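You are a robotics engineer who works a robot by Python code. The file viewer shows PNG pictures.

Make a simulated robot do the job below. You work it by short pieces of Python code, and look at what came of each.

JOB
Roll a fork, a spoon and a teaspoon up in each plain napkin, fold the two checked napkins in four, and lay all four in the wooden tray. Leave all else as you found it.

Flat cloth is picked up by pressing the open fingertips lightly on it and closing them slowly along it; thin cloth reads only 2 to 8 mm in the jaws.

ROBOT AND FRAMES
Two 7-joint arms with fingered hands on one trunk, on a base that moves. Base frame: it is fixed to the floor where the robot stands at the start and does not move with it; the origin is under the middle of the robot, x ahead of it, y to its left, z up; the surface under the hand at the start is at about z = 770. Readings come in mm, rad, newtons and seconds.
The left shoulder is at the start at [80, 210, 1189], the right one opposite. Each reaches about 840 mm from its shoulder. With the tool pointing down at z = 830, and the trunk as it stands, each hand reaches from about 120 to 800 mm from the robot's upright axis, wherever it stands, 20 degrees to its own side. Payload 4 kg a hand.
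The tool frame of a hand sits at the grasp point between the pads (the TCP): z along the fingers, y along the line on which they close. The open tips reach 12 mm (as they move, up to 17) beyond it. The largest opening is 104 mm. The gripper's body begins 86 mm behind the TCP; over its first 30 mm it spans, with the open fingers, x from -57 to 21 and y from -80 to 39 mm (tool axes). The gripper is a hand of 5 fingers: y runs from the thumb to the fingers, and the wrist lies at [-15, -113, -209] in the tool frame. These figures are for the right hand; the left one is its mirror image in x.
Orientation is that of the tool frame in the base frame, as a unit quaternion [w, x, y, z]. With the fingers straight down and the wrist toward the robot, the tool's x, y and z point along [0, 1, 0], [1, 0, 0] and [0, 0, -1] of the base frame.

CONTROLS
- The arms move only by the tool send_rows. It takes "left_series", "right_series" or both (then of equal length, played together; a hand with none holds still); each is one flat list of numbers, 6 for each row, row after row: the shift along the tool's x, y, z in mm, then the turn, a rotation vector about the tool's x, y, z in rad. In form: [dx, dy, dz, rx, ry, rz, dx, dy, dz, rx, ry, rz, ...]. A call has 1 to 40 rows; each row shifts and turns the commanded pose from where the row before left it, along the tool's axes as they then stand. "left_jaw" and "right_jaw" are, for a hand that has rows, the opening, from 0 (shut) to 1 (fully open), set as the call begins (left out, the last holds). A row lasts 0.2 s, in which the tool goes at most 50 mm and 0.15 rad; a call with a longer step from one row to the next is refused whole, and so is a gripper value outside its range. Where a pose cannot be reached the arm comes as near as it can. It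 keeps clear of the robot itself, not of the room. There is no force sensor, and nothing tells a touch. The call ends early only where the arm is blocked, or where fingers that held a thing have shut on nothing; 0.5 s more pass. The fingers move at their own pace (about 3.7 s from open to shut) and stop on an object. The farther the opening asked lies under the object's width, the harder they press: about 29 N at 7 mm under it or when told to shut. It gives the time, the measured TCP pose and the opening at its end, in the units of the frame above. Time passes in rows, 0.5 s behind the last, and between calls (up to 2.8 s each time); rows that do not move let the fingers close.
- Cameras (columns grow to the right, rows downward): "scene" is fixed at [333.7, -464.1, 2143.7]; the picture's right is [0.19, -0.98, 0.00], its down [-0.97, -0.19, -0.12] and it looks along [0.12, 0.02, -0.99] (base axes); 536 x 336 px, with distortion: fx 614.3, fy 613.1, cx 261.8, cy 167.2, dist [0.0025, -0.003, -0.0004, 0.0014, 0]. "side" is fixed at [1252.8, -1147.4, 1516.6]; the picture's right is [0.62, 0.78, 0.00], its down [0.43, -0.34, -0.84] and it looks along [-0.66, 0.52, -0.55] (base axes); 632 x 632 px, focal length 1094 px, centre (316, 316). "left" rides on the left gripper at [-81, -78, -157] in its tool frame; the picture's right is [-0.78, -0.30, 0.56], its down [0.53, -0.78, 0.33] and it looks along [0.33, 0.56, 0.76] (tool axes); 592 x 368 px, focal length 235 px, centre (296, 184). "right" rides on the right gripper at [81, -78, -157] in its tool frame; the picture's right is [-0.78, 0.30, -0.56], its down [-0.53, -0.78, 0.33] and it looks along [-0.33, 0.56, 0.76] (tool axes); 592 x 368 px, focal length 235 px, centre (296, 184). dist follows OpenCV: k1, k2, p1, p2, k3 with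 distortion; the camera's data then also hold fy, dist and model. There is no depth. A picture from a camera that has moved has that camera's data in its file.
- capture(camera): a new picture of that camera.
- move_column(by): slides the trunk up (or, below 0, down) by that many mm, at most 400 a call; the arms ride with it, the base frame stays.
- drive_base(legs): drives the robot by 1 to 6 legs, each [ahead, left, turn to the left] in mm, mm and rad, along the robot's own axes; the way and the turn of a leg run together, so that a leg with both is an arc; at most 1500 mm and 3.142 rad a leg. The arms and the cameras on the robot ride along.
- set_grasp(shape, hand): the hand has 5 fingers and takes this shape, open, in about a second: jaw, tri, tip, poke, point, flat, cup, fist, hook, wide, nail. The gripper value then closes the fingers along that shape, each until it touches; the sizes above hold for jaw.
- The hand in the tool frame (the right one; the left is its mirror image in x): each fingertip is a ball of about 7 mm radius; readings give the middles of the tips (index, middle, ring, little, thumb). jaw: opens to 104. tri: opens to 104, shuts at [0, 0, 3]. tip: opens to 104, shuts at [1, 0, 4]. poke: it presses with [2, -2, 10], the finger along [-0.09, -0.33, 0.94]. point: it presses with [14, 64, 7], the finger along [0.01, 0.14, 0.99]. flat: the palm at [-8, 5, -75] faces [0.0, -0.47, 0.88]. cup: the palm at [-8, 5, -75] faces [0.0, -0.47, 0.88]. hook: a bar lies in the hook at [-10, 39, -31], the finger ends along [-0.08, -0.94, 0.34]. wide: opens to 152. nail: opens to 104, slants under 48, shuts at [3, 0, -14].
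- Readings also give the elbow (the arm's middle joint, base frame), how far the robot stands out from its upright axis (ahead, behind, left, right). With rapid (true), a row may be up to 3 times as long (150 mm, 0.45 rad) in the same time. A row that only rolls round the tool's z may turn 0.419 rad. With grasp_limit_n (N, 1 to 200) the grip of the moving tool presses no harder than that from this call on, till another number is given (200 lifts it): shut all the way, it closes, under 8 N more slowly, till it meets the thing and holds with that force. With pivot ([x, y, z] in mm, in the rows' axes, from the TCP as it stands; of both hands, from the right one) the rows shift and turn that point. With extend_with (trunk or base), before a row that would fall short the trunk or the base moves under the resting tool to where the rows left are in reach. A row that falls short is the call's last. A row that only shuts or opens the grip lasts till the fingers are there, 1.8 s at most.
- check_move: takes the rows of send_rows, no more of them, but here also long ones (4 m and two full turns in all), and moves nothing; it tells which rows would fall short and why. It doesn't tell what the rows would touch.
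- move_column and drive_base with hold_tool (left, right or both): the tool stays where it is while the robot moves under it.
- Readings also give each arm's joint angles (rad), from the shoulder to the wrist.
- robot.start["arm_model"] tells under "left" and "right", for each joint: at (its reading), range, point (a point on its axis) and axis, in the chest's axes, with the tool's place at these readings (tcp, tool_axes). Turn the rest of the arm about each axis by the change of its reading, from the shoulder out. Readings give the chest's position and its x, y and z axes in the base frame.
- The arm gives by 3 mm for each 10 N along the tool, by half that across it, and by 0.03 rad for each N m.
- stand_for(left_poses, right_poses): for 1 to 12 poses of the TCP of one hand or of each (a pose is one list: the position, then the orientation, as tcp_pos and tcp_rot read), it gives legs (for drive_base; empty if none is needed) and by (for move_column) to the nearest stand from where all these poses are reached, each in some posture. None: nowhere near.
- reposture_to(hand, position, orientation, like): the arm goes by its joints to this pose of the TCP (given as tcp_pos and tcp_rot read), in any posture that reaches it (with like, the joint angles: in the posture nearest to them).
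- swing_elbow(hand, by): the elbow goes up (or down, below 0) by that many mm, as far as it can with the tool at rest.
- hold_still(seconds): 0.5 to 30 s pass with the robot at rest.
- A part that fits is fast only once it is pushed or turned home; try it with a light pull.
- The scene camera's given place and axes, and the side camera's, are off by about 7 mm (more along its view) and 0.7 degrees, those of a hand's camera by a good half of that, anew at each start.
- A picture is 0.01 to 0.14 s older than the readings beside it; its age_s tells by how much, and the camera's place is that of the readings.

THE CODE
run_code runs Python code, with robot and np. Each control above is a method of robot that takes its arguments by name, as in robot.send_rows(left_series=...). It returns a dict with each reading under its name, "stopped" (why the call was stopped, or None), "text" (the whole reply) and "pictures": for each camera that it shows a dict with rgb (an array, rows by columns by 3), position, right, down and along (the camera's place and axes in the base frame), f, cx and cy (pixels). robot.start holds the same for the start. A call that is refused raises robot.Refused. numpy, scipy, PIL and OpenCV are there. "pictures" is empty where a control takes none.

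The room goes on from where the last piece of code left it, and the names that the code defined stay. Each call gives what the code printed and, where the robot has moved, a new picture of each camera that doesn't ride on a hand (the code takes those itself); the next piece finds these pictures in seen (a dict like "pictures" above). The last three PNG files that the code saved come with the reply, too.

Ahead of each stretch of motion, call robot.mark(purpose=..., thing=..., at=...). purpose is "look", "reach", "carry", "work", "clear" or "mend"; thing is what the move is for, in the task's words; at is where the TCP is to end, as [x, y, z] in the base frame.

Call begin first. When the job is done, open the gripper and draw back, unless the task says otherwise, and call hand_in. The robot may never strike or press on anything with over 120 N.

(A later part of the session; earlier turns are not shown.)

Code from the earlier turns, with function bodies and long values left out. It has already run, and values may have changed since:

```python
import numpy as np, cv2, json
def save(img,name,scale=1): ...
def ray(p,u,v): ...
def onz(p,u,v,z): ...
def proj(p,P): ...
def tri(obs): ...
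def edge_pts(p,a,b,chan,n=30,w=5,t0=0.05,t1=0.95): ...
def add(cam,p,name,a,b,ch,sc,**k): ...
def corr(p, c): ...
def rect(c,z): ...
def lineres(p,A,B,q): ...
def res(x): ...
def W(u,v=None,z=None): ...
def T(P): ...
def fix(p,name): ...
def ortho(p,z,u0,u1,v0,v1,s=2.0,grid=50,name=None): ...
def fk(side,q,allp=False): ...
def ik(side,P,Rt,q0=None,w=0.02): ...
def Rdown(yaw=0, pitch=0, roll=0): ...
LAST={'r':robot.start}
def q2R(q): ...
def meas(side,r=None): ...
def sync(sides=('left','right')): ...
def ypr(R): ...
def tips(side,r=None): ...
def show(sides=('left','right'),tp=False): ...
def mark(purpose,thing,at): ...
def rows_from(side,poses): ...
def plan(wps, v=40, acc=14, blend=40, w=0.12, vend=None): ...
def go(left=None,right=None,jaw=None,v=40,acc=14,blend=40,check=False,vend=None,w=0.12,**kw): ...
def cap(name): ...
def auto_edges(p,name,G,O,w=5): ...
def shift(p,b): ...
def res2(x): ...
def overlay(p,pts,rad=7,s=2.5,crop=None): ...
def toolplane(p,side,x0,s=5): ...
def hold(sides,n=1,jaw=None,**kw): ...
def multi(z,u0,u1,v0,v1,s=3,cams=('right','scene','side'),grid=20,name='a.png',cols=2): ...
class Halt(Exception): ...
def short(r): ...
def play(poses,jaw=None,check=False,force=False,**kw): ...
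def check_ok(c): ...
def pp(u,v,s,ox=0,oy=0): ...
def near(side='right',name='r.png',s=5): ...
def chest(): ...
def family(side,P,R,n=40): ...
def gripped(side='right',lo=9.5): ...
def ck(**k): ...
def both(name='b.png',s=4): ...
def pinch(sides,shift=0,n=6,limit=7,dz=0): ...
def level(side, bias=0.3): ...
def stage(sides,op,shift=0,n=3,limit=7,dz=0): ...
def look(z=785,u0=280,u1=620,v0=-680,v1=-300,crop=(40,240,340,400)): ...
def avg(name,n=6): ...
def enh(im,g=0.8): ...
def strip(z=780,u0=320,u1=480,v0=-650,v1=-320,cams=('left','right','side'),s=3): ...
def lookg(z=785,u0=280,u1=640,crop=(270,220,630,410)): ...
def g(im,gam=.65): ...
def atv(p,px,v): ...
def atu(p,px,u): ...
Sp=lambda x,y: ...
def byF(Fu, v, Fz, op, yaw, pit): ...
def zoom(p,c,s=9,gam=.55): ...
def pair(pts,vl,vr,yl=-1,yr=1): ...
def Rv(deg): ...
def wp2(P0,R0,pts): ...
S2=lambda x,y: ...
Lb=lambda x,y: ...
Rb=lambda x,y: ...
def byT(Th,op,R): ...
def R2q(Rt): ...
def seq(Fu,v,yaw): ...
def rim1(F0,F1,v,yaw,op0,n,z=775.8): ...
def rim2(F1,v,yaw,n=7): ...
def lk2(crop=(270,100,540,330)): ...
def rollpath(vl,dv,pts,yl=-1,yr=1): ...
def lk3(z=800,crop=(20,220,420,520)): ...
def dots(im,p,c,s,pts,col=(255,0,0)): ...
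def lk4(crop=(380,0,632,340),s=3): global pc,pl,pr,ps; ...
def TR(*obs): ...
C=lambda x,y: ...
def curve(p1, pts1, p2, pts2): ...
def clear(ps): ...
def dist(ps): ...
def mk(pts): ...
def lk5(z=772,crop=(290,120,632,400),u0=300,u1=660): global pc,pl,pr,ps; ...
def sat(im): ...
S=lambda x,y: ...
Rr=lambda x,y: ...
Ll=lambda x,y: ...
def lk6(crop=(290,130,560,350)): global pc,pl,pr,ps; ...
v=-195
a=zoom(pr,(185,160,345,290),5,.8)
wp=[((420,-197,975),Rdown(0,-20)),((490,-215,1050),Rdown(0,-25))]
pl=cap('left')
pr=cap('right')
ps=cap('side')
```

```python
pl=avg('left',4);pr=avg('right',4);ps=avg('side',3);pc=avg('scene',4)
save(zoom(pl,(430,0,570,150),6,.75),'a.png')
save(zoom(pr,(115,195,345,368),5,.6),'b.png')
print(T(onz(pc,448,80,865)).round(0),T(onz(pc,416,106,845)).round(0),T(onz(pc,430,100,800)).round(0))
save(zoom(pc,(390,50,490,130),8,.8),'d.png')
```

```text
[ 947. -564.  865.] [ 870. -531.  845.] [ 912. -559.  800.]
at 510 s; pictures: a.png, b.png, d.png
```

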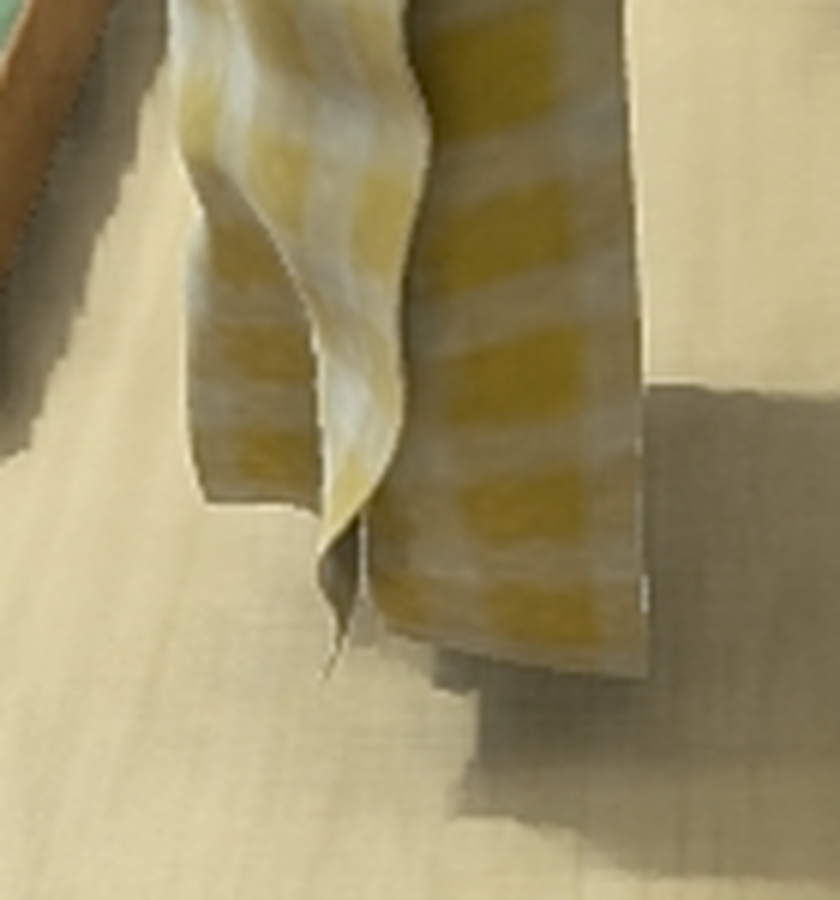

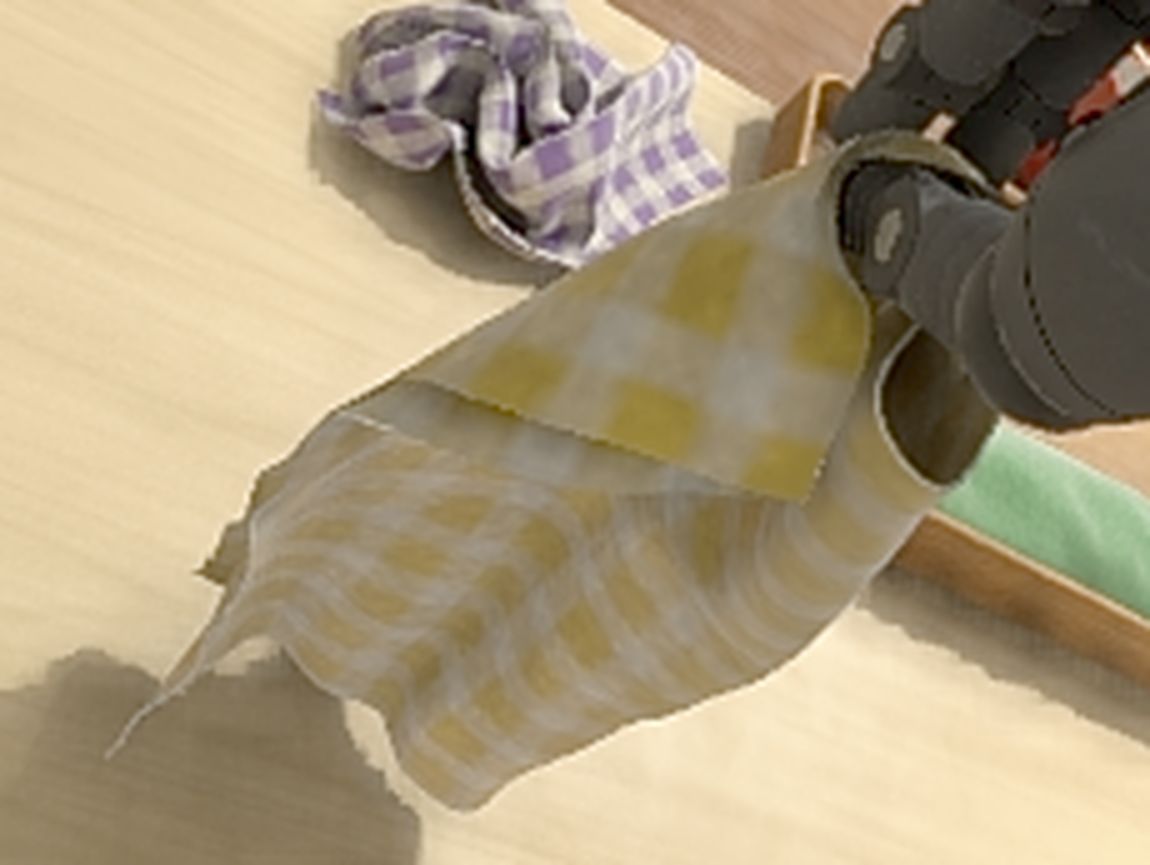

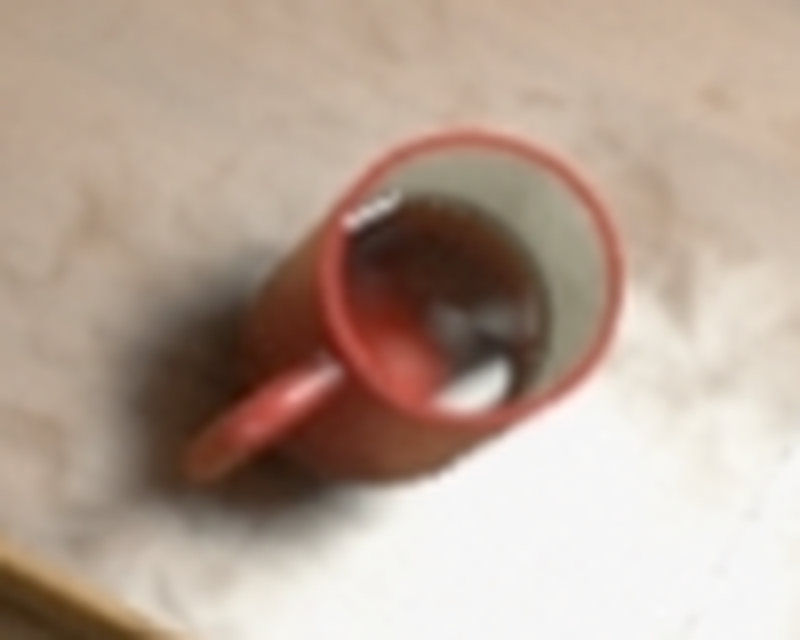

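```python
S=lambda x,y:(ps,pp(x,y,4,330,60));Rr=lambda x,y:(pr,pp(x,y,5,115,195));Ll=lambda x,y:(pl,pp(x,y,6,430,0))
print('bottom layer free',TR(Ll(648,678),Rr(108,757)))
print('top layer free',TR(Ll(325,678),Rr(197,572),S(450,993)))
print('crease',TR(S(125,1037),Rr(470,808)))
print('bottom layer knee',TR(Ll(372,605),Rr(265,635)))
print('top layer knee',TR(Ll(205,500),S(328,1047)))
for px in [(125,1037),(200,1040),(270,1047),(328,1047),(335,1015),(380,1003),(450,993),(375,1035)]: print(px,T(onz(ps,*pp(*px,4,330,60),788)).round(0))
for px in [(108,757),(180,690),(265,635),(320,685),(380,715),(420,780),(470,808),(500,790)]: print(px,T(onz(pr,*pp(*px,5,115,195),788)).round(0))
print(LAST['r'].keys())
print([ (k,LAST['r'][k]) for k in LAST['r'] if 'stand' in k or 'base' in k])
```

```text
bottom layer free (array([ 474.2, -183.5,  776.8]), [0.6, 0.6])
top layer free (array([ 513.7, -178.2,  791.9]), [2.5, 1.4, 3.6])
crease (array([ 487. , -274.8,  782.6]), [1.7, 1.7])
bottom layer knee (array([ 507.9, -204.1,  786.3]), [0.7, 0.7])
top layer knee (array([ 536.4, -230.2,  798.5]), [2.2, 2.2])
(125, 1037) [ 496. -277.  788.]
(200, 1040) [ 506. -257.  788.]
(270, 1047) [ 518. -239.  788.]
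(328, 1047) [ 525. -222.  788.]
(335, 1015) [ 510. -212.  788.]
(380, 1003) [ 509. -196.  788.]
(450, 993) [ 512. -173.  788.]
(375, 1035) [ 525. -206.  788.]
(108, 757) [ 471. -182.  788.]
(180, 690) [ 489. -190.  788.]
(265, 635) [ 507. -204.  788.]
(320, 685) [ 500. -223.  788.]
(380, 715) [ 498. -241.  788.]
(420, 780) [ 487. -258.  788.]
(470, 808) [ 484. -274.  788.]
(500, 790) [ 491. -281.  788.]
dict_keys(['stopped', 'text', 'time', 'left_tcp_pos', 'left_tcp_rot', 'left_opening', 'left_shape', 'left_fingertips', 'left_joint angles', 'left_elbow', 'right_tcp_pos', 'right_tcp_rot', 'right_opening', 'right_shape', 'right_fingertips', 'right_joint angles', 'right_elbow', "right joints allow a turn about the tool's z of", 'trunk travel left (down, up)', 'robot x, y, heading', 'stands out', 'chest position', 'chest axes', 'pictures'])
[('stands out', [640.0, 270.0, 540.0, 300.0])]
at 510 s; pictures: none, as the robot has not moved
```

```python
mark('carry','yellow checked napkin',(858,-432,1050))
wp=[((570,-350,1095),Rdown(0,-28)),((700,-425,1098),Rdown(0,-30)),((858,-432,1098),Rdown(0,-33))]
print(ck(right=wp,v=28,acc=6,vend=5))
go(right=wp,v=28,acc=6,vend=5,blend=70,grasp_limit_n=12)
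show(['right'])
def lk7(crop=(60,150,440,560),z=790):
    global pl,pr,ps,pc
    pl=cap('left');pr=cap('right');ps=cap('side');pc=avg('scene',2)
    save(np.hstack([g(pl['rgb'],.75),g(pr['rgb'],.75)]),'b.png',1.35)
    save(zoom(ps,crop,3,.85),'d.png')
    ortho(pc,z,600,920,-720,-300,2.4,name='a.png',grid=20)
lk7((150,170,500,600))
```

```text
(21, ['every row is in reach'])
t 515.4 stopped None chest [  24. -320. 1190.]
  right [ 857.4 -432.6 1098.8] [ -0.  -32.8   0.2] err [-0.6 -0.6  0.8] [-0.   0.2  0.2] open 3.8 q [-0.15  1.26  0.04  0.7  -0.22 -0.76  0.18]
at 516 s; pictures: scene, side, b.png, d.png, a.png
```

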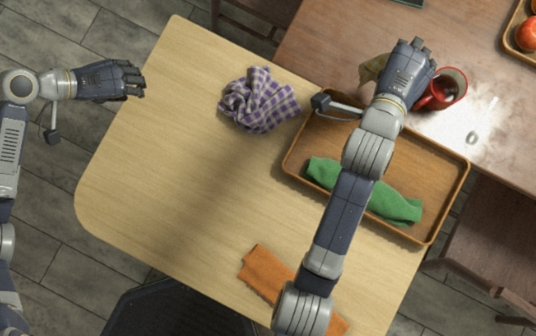

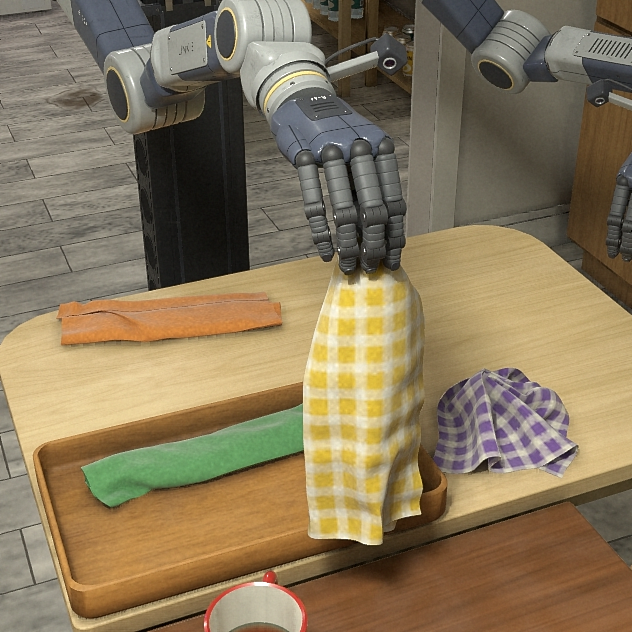

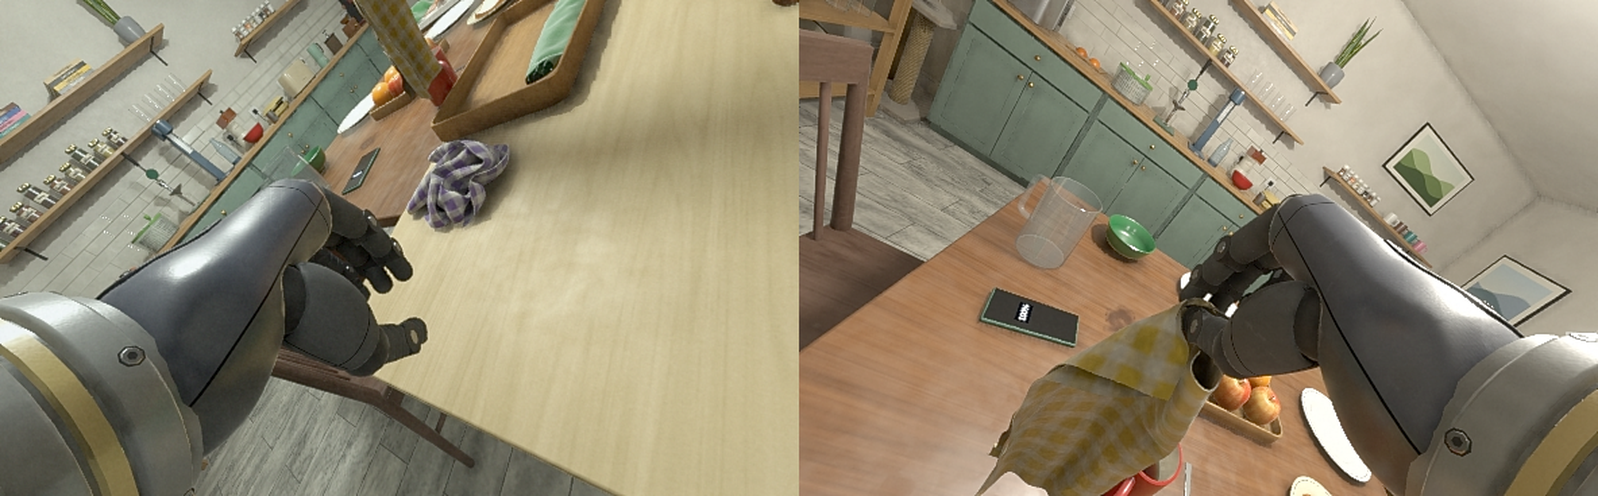

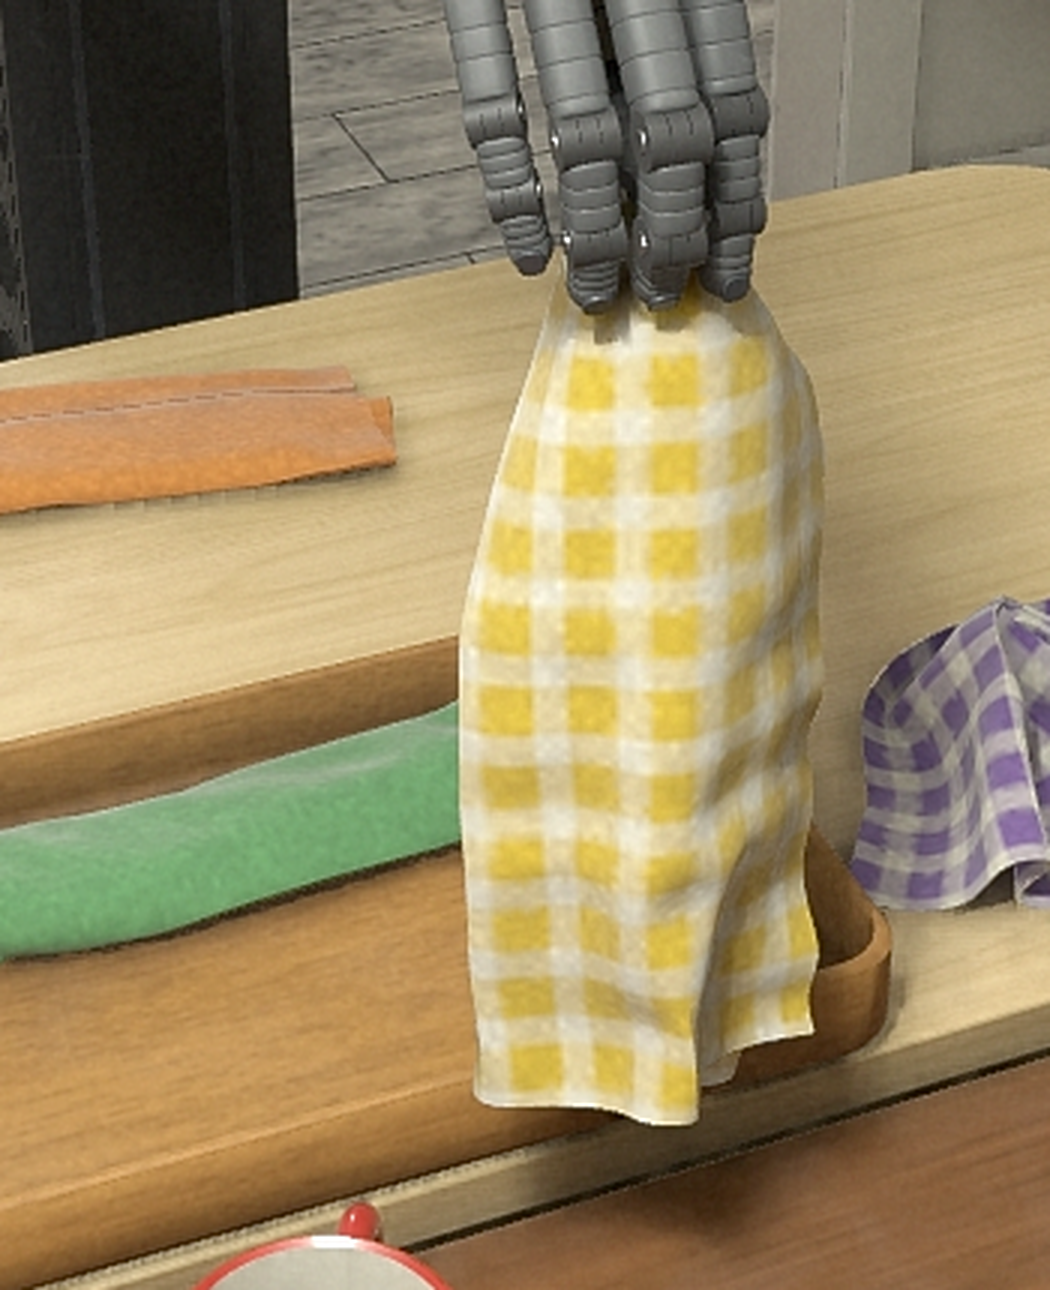

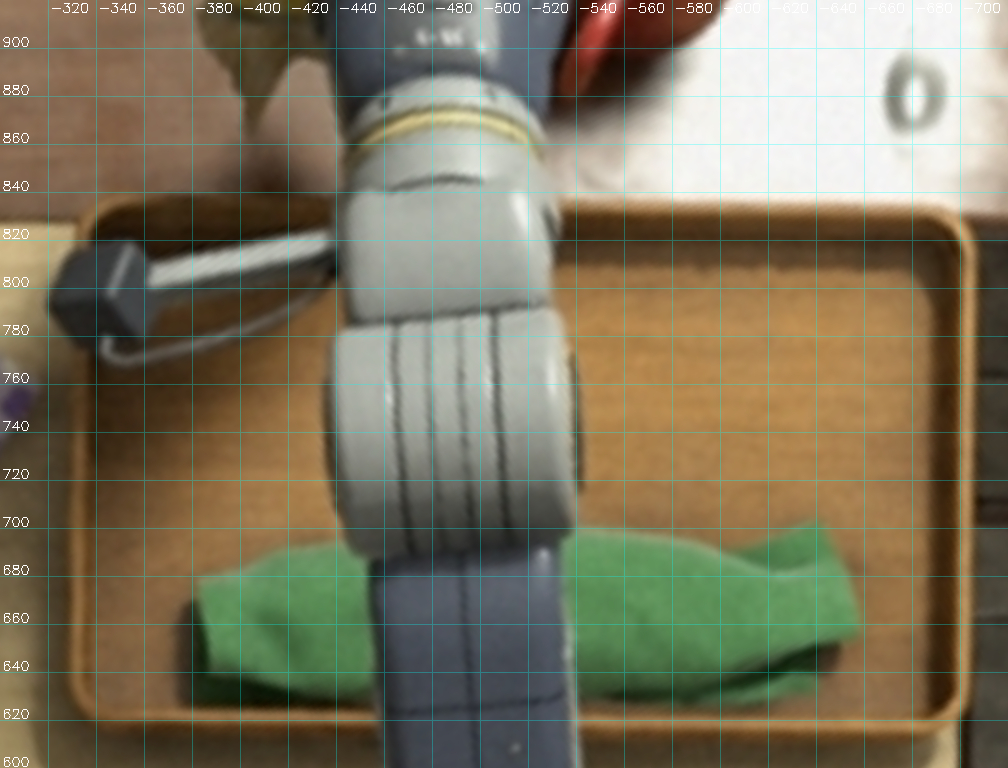

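```python
mark('work','yellow checked napkin',(668,-432,900))
wp=[((857,-432,1038),Rdown(0,-33)),((800,-432,995),Rdown(0,-33)),((735,-432,945),Rdown(0,-33))]
go(right=wp,v=18,acc=6,vend=6,blend=15,grasp_limit_n=12)
show(['right']);lk7((150,200,500,600))
```

```text
t 518.9 stopped None chest [  23. -320. 1190.]
  right [ 733.7 -433.   945.3] [ -0.  -32.8   0.2] err [-1.3 -1.   0.3] [-0.   0.2  0.2] open 3.8 q [-0.2   0.61  0.04  1.34 -0.26 -0.74  0.24]
at 519 s; pictures: scene, side, b.png, d.png, a.png
```

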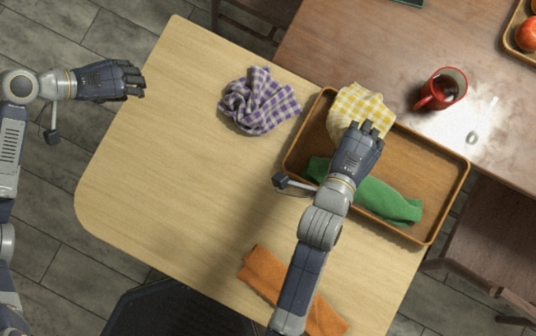

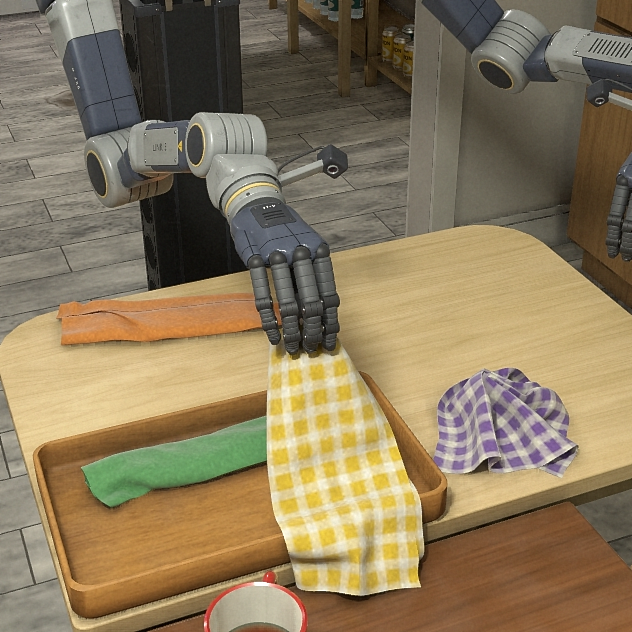

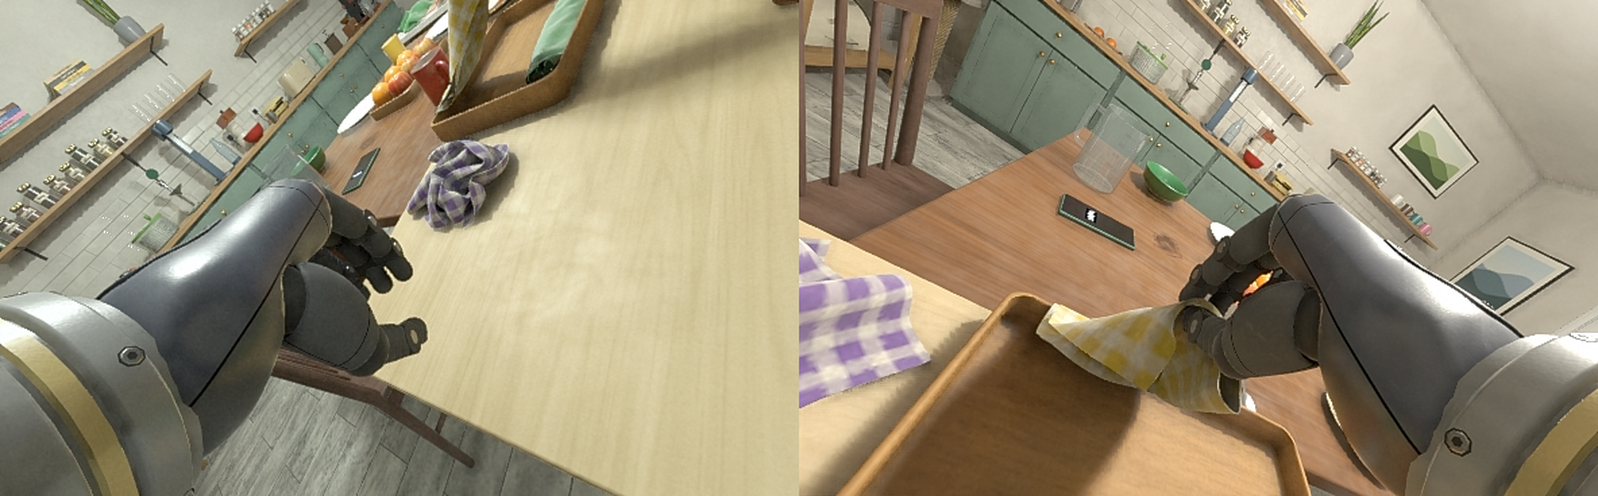

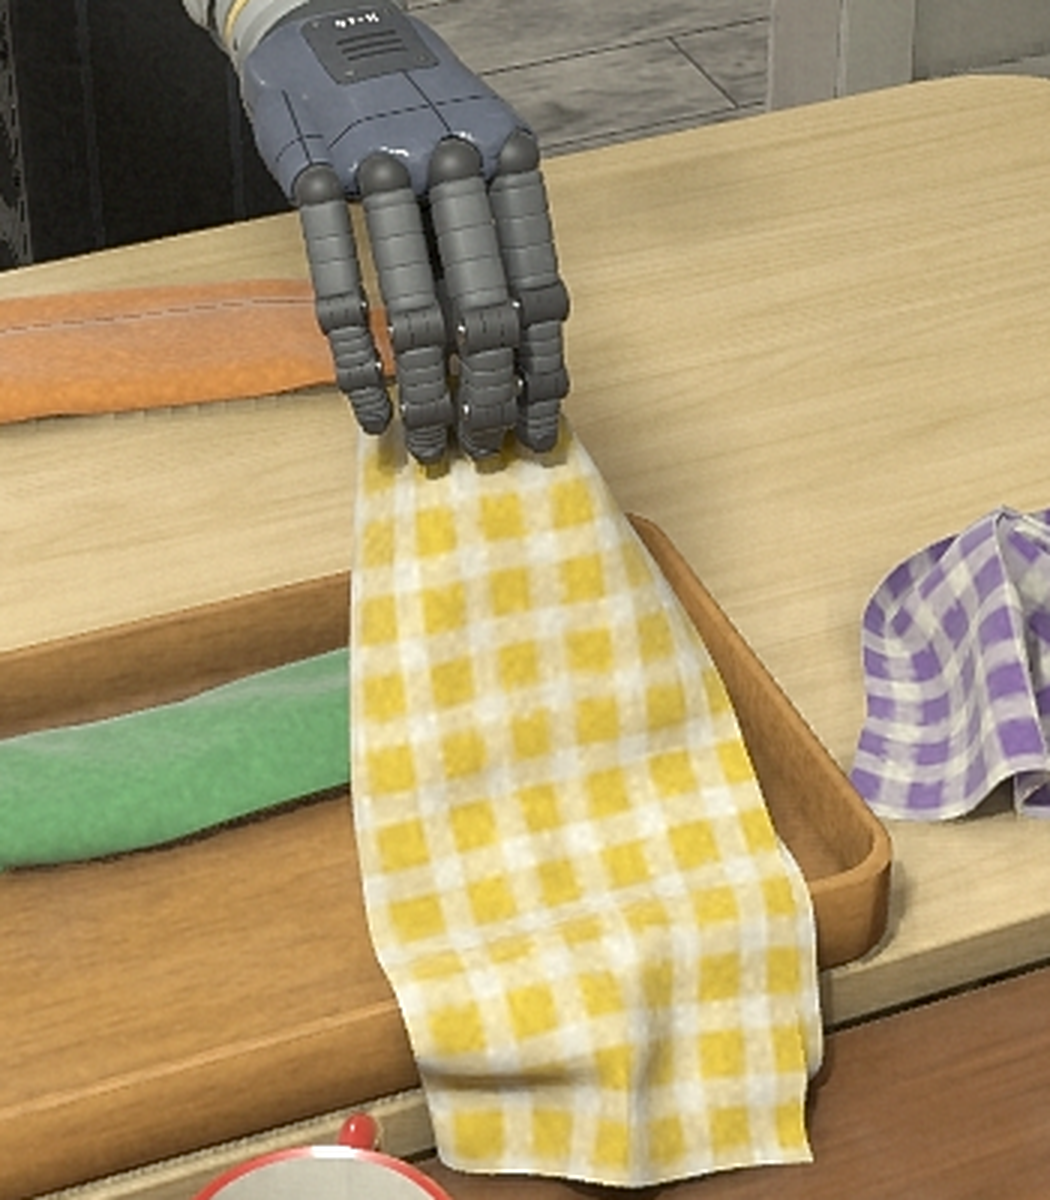

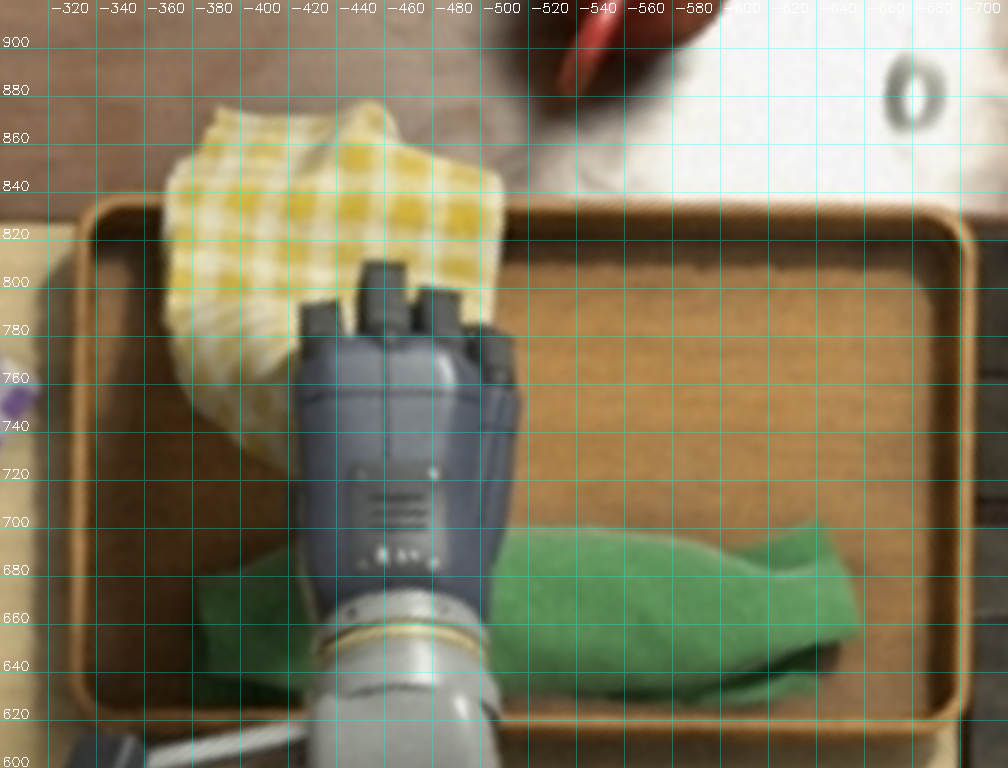

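```python
wp=[((685,-432,905),Rdown(0,-33)),((630,-432,868),Rdown(0,-33))]
go(right=wp,v=16,acc=6,vend=5,blend=15,grasp_limit_n=12)
show(['right']);lk7((130,250,500,600))
```

```text
t 522.6 stopped None chest [  23. -320. 1190.]
  right [ 629.2 -432.8  868. ] [ -0.  -32.8   0.2] err [-0.8 -0.8  0. ] [-0.   0.2  0.2] open 3.8 q [-0.28  0.2   0.04  1.61 -0.39 -0.64  0.4 ]
at 523 s; pictures: scene, side, b.png, d.png, a.png
```

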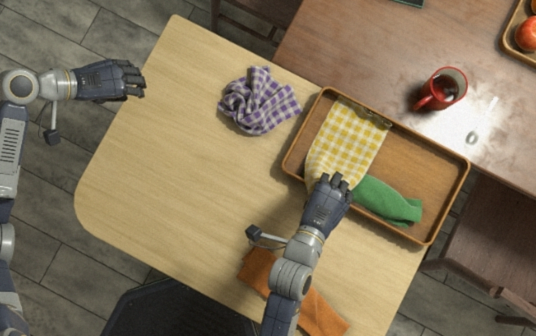

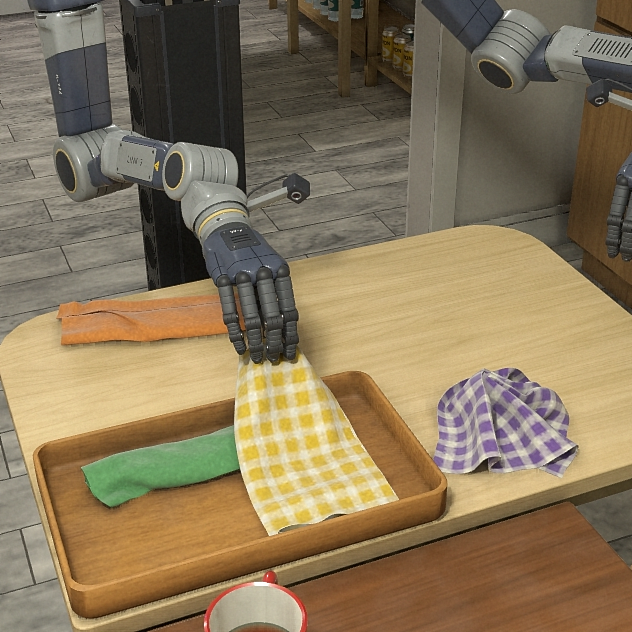

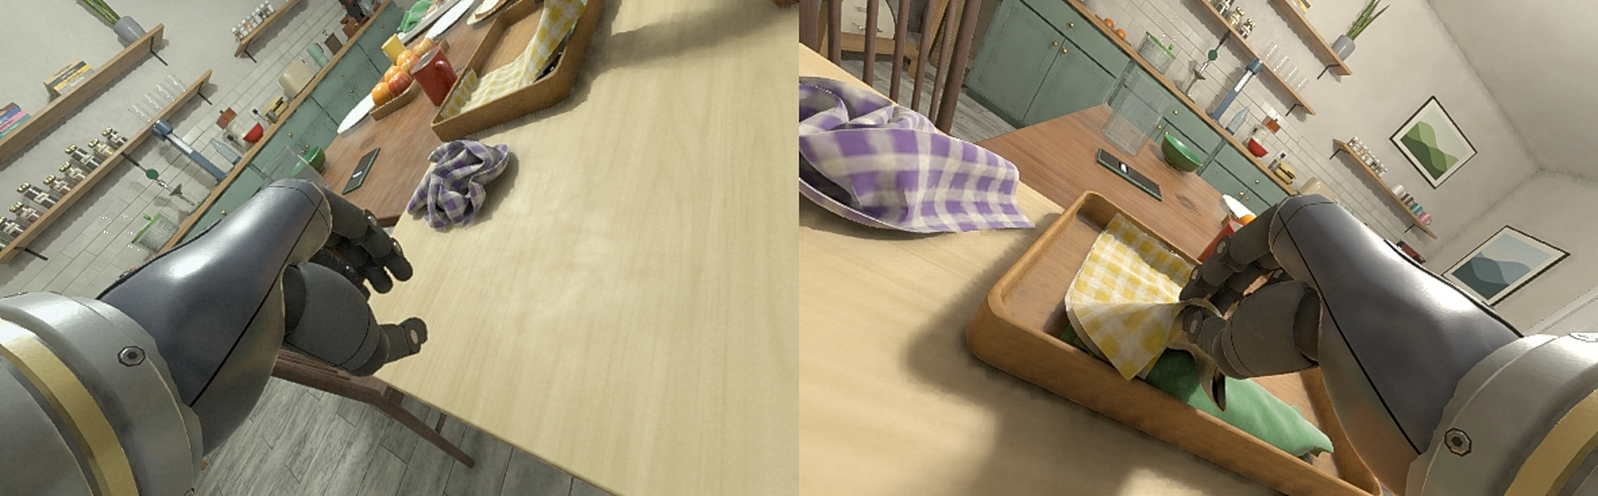

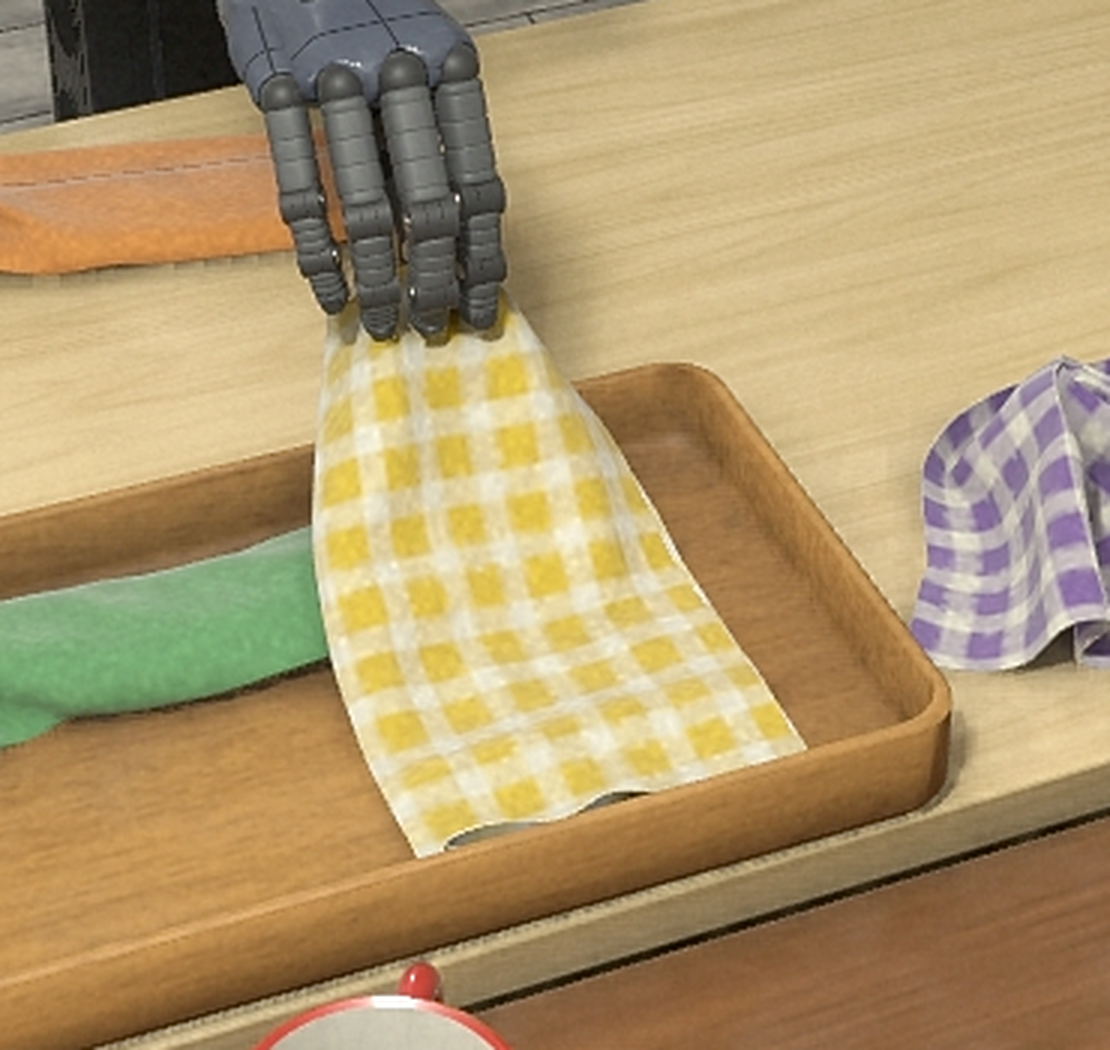

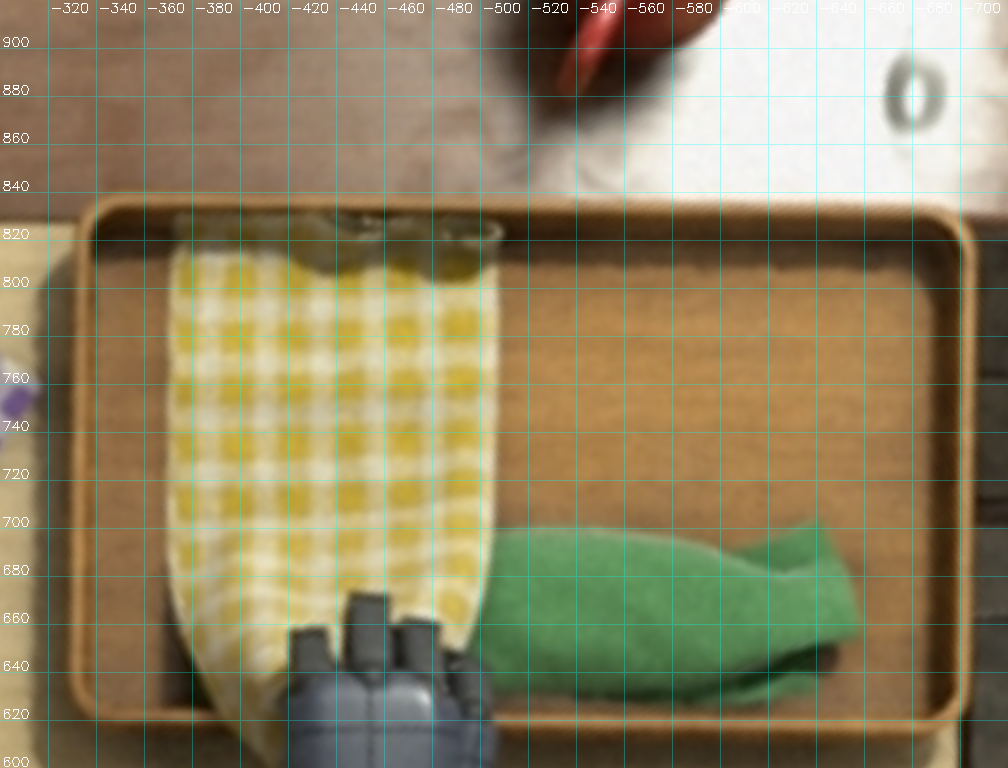

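```python
go(right=[((621,-432,893),Rdown(0,-33))],v=8,acc=4,vend=3,grasp_limit_n=12)
show(['right']);lk7((130,250,500,600))
save(zoom(pr,(170,130,340,310),5,.8),'b.png')
```

```text
t 523.9 stopped None chest [  23. -320. 1190.]
  right [ 620.7 -432.7  893.6] [ -0.  -32.8   0.2] err [-0.3 -0.7  0.6] [-0.   0.2  0.2] open 3.8 q [-0.28  0.2   0.03  1.7  -0.36 -0.72  0.36]
at 524 s; pictures: scene, side, d.png, a.png, b.png
```

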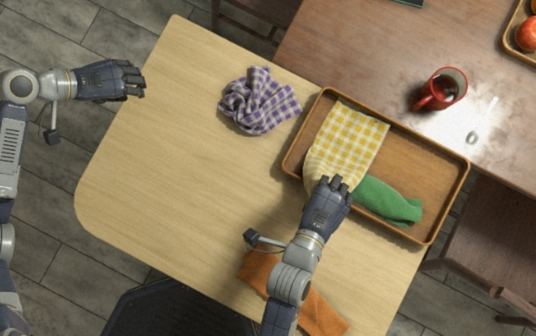

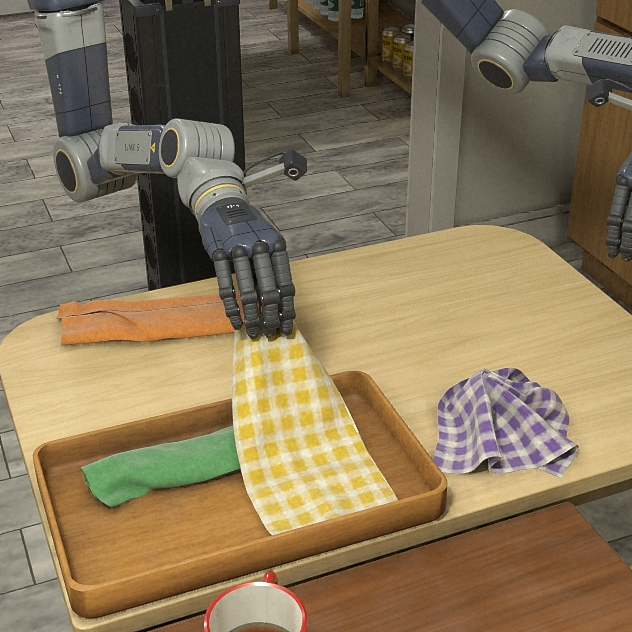

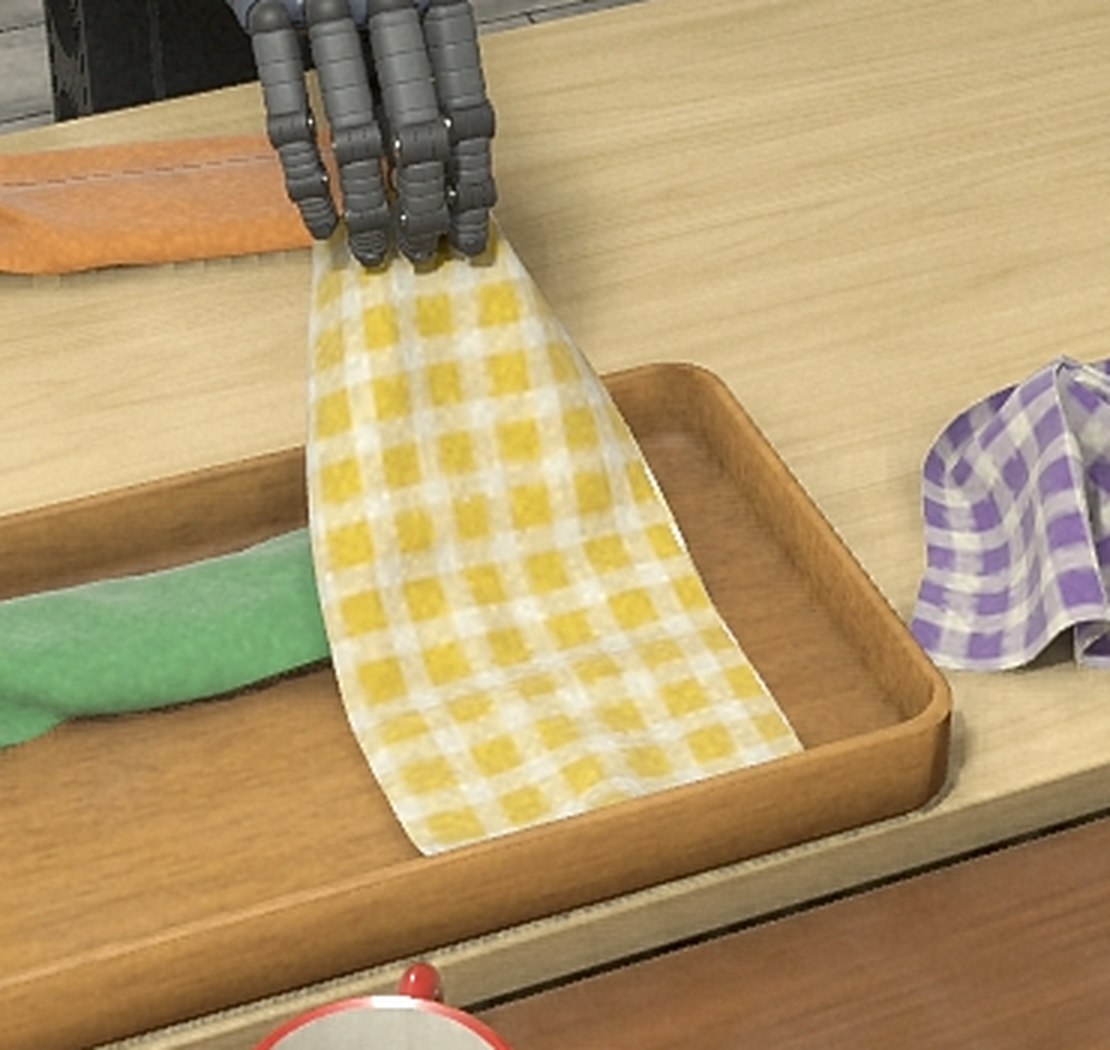

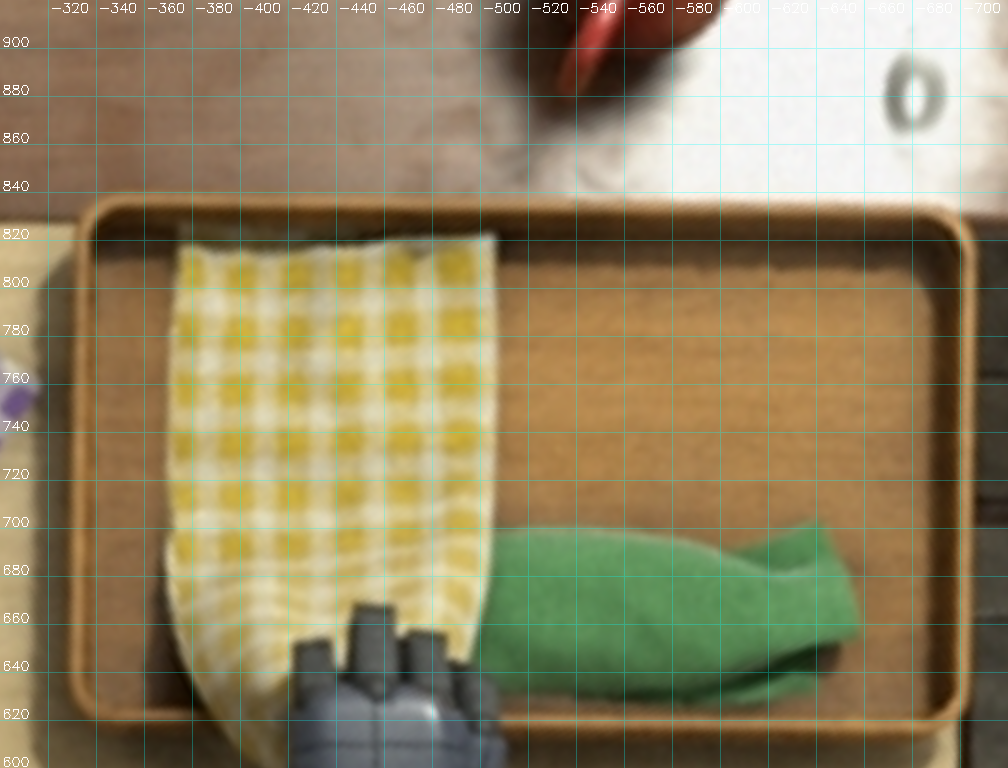

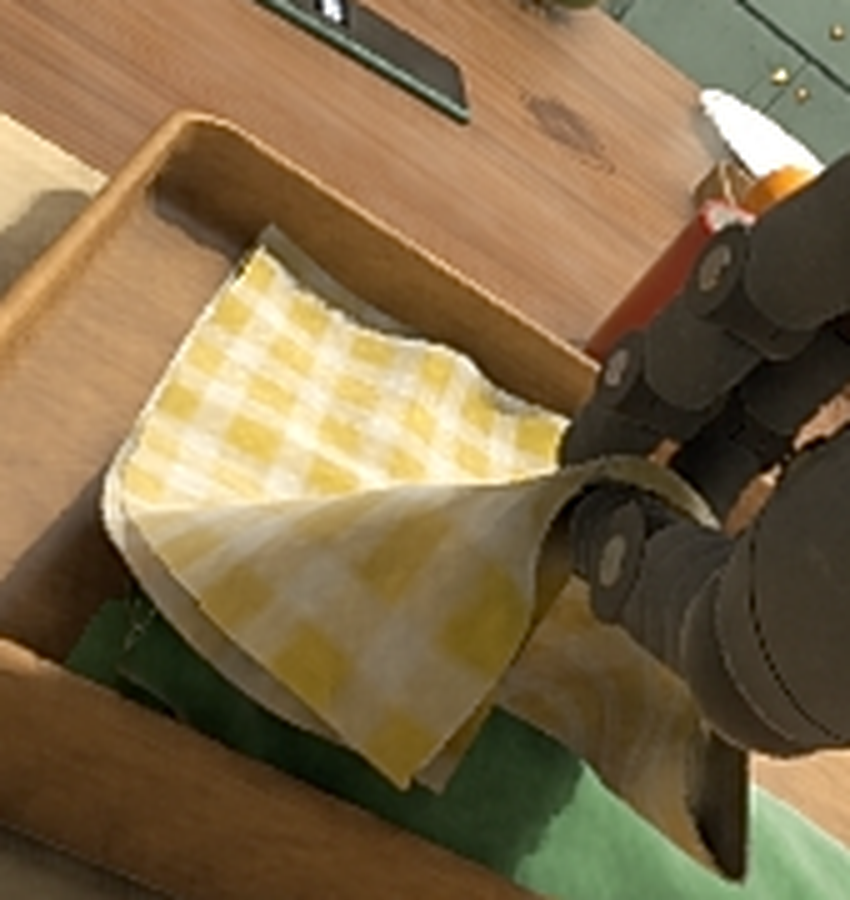

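```python
mark('work','yellow checked napkin',(802,-432,800))
wp=[((660,-432,903),Rdown(0,-32)),((710,-433,898),Rdown(0,-28)),((758,-434,870),Rdown(0,-24))]
go(right=wp,v=16,acc=5,vend=6,blend=25,grasp_limit_n=12)
show(['right']);lk7((130,250,500,600))
```

```text
t 526.9 stopped None chest [  24. -320. 1190.]
  right [ 757.2 -434.9  870.1] [ -0.1 -23.9  -0.3] err [-0.8 -0.9  0.1] [-0.1  0.1 -0.3] open 3.8 q [-0.19  0.7   0.05  1.04 -0.25 -0.69  0.25]
at 527 s; pictures: scene, side, b.png, d.png, a.png
```

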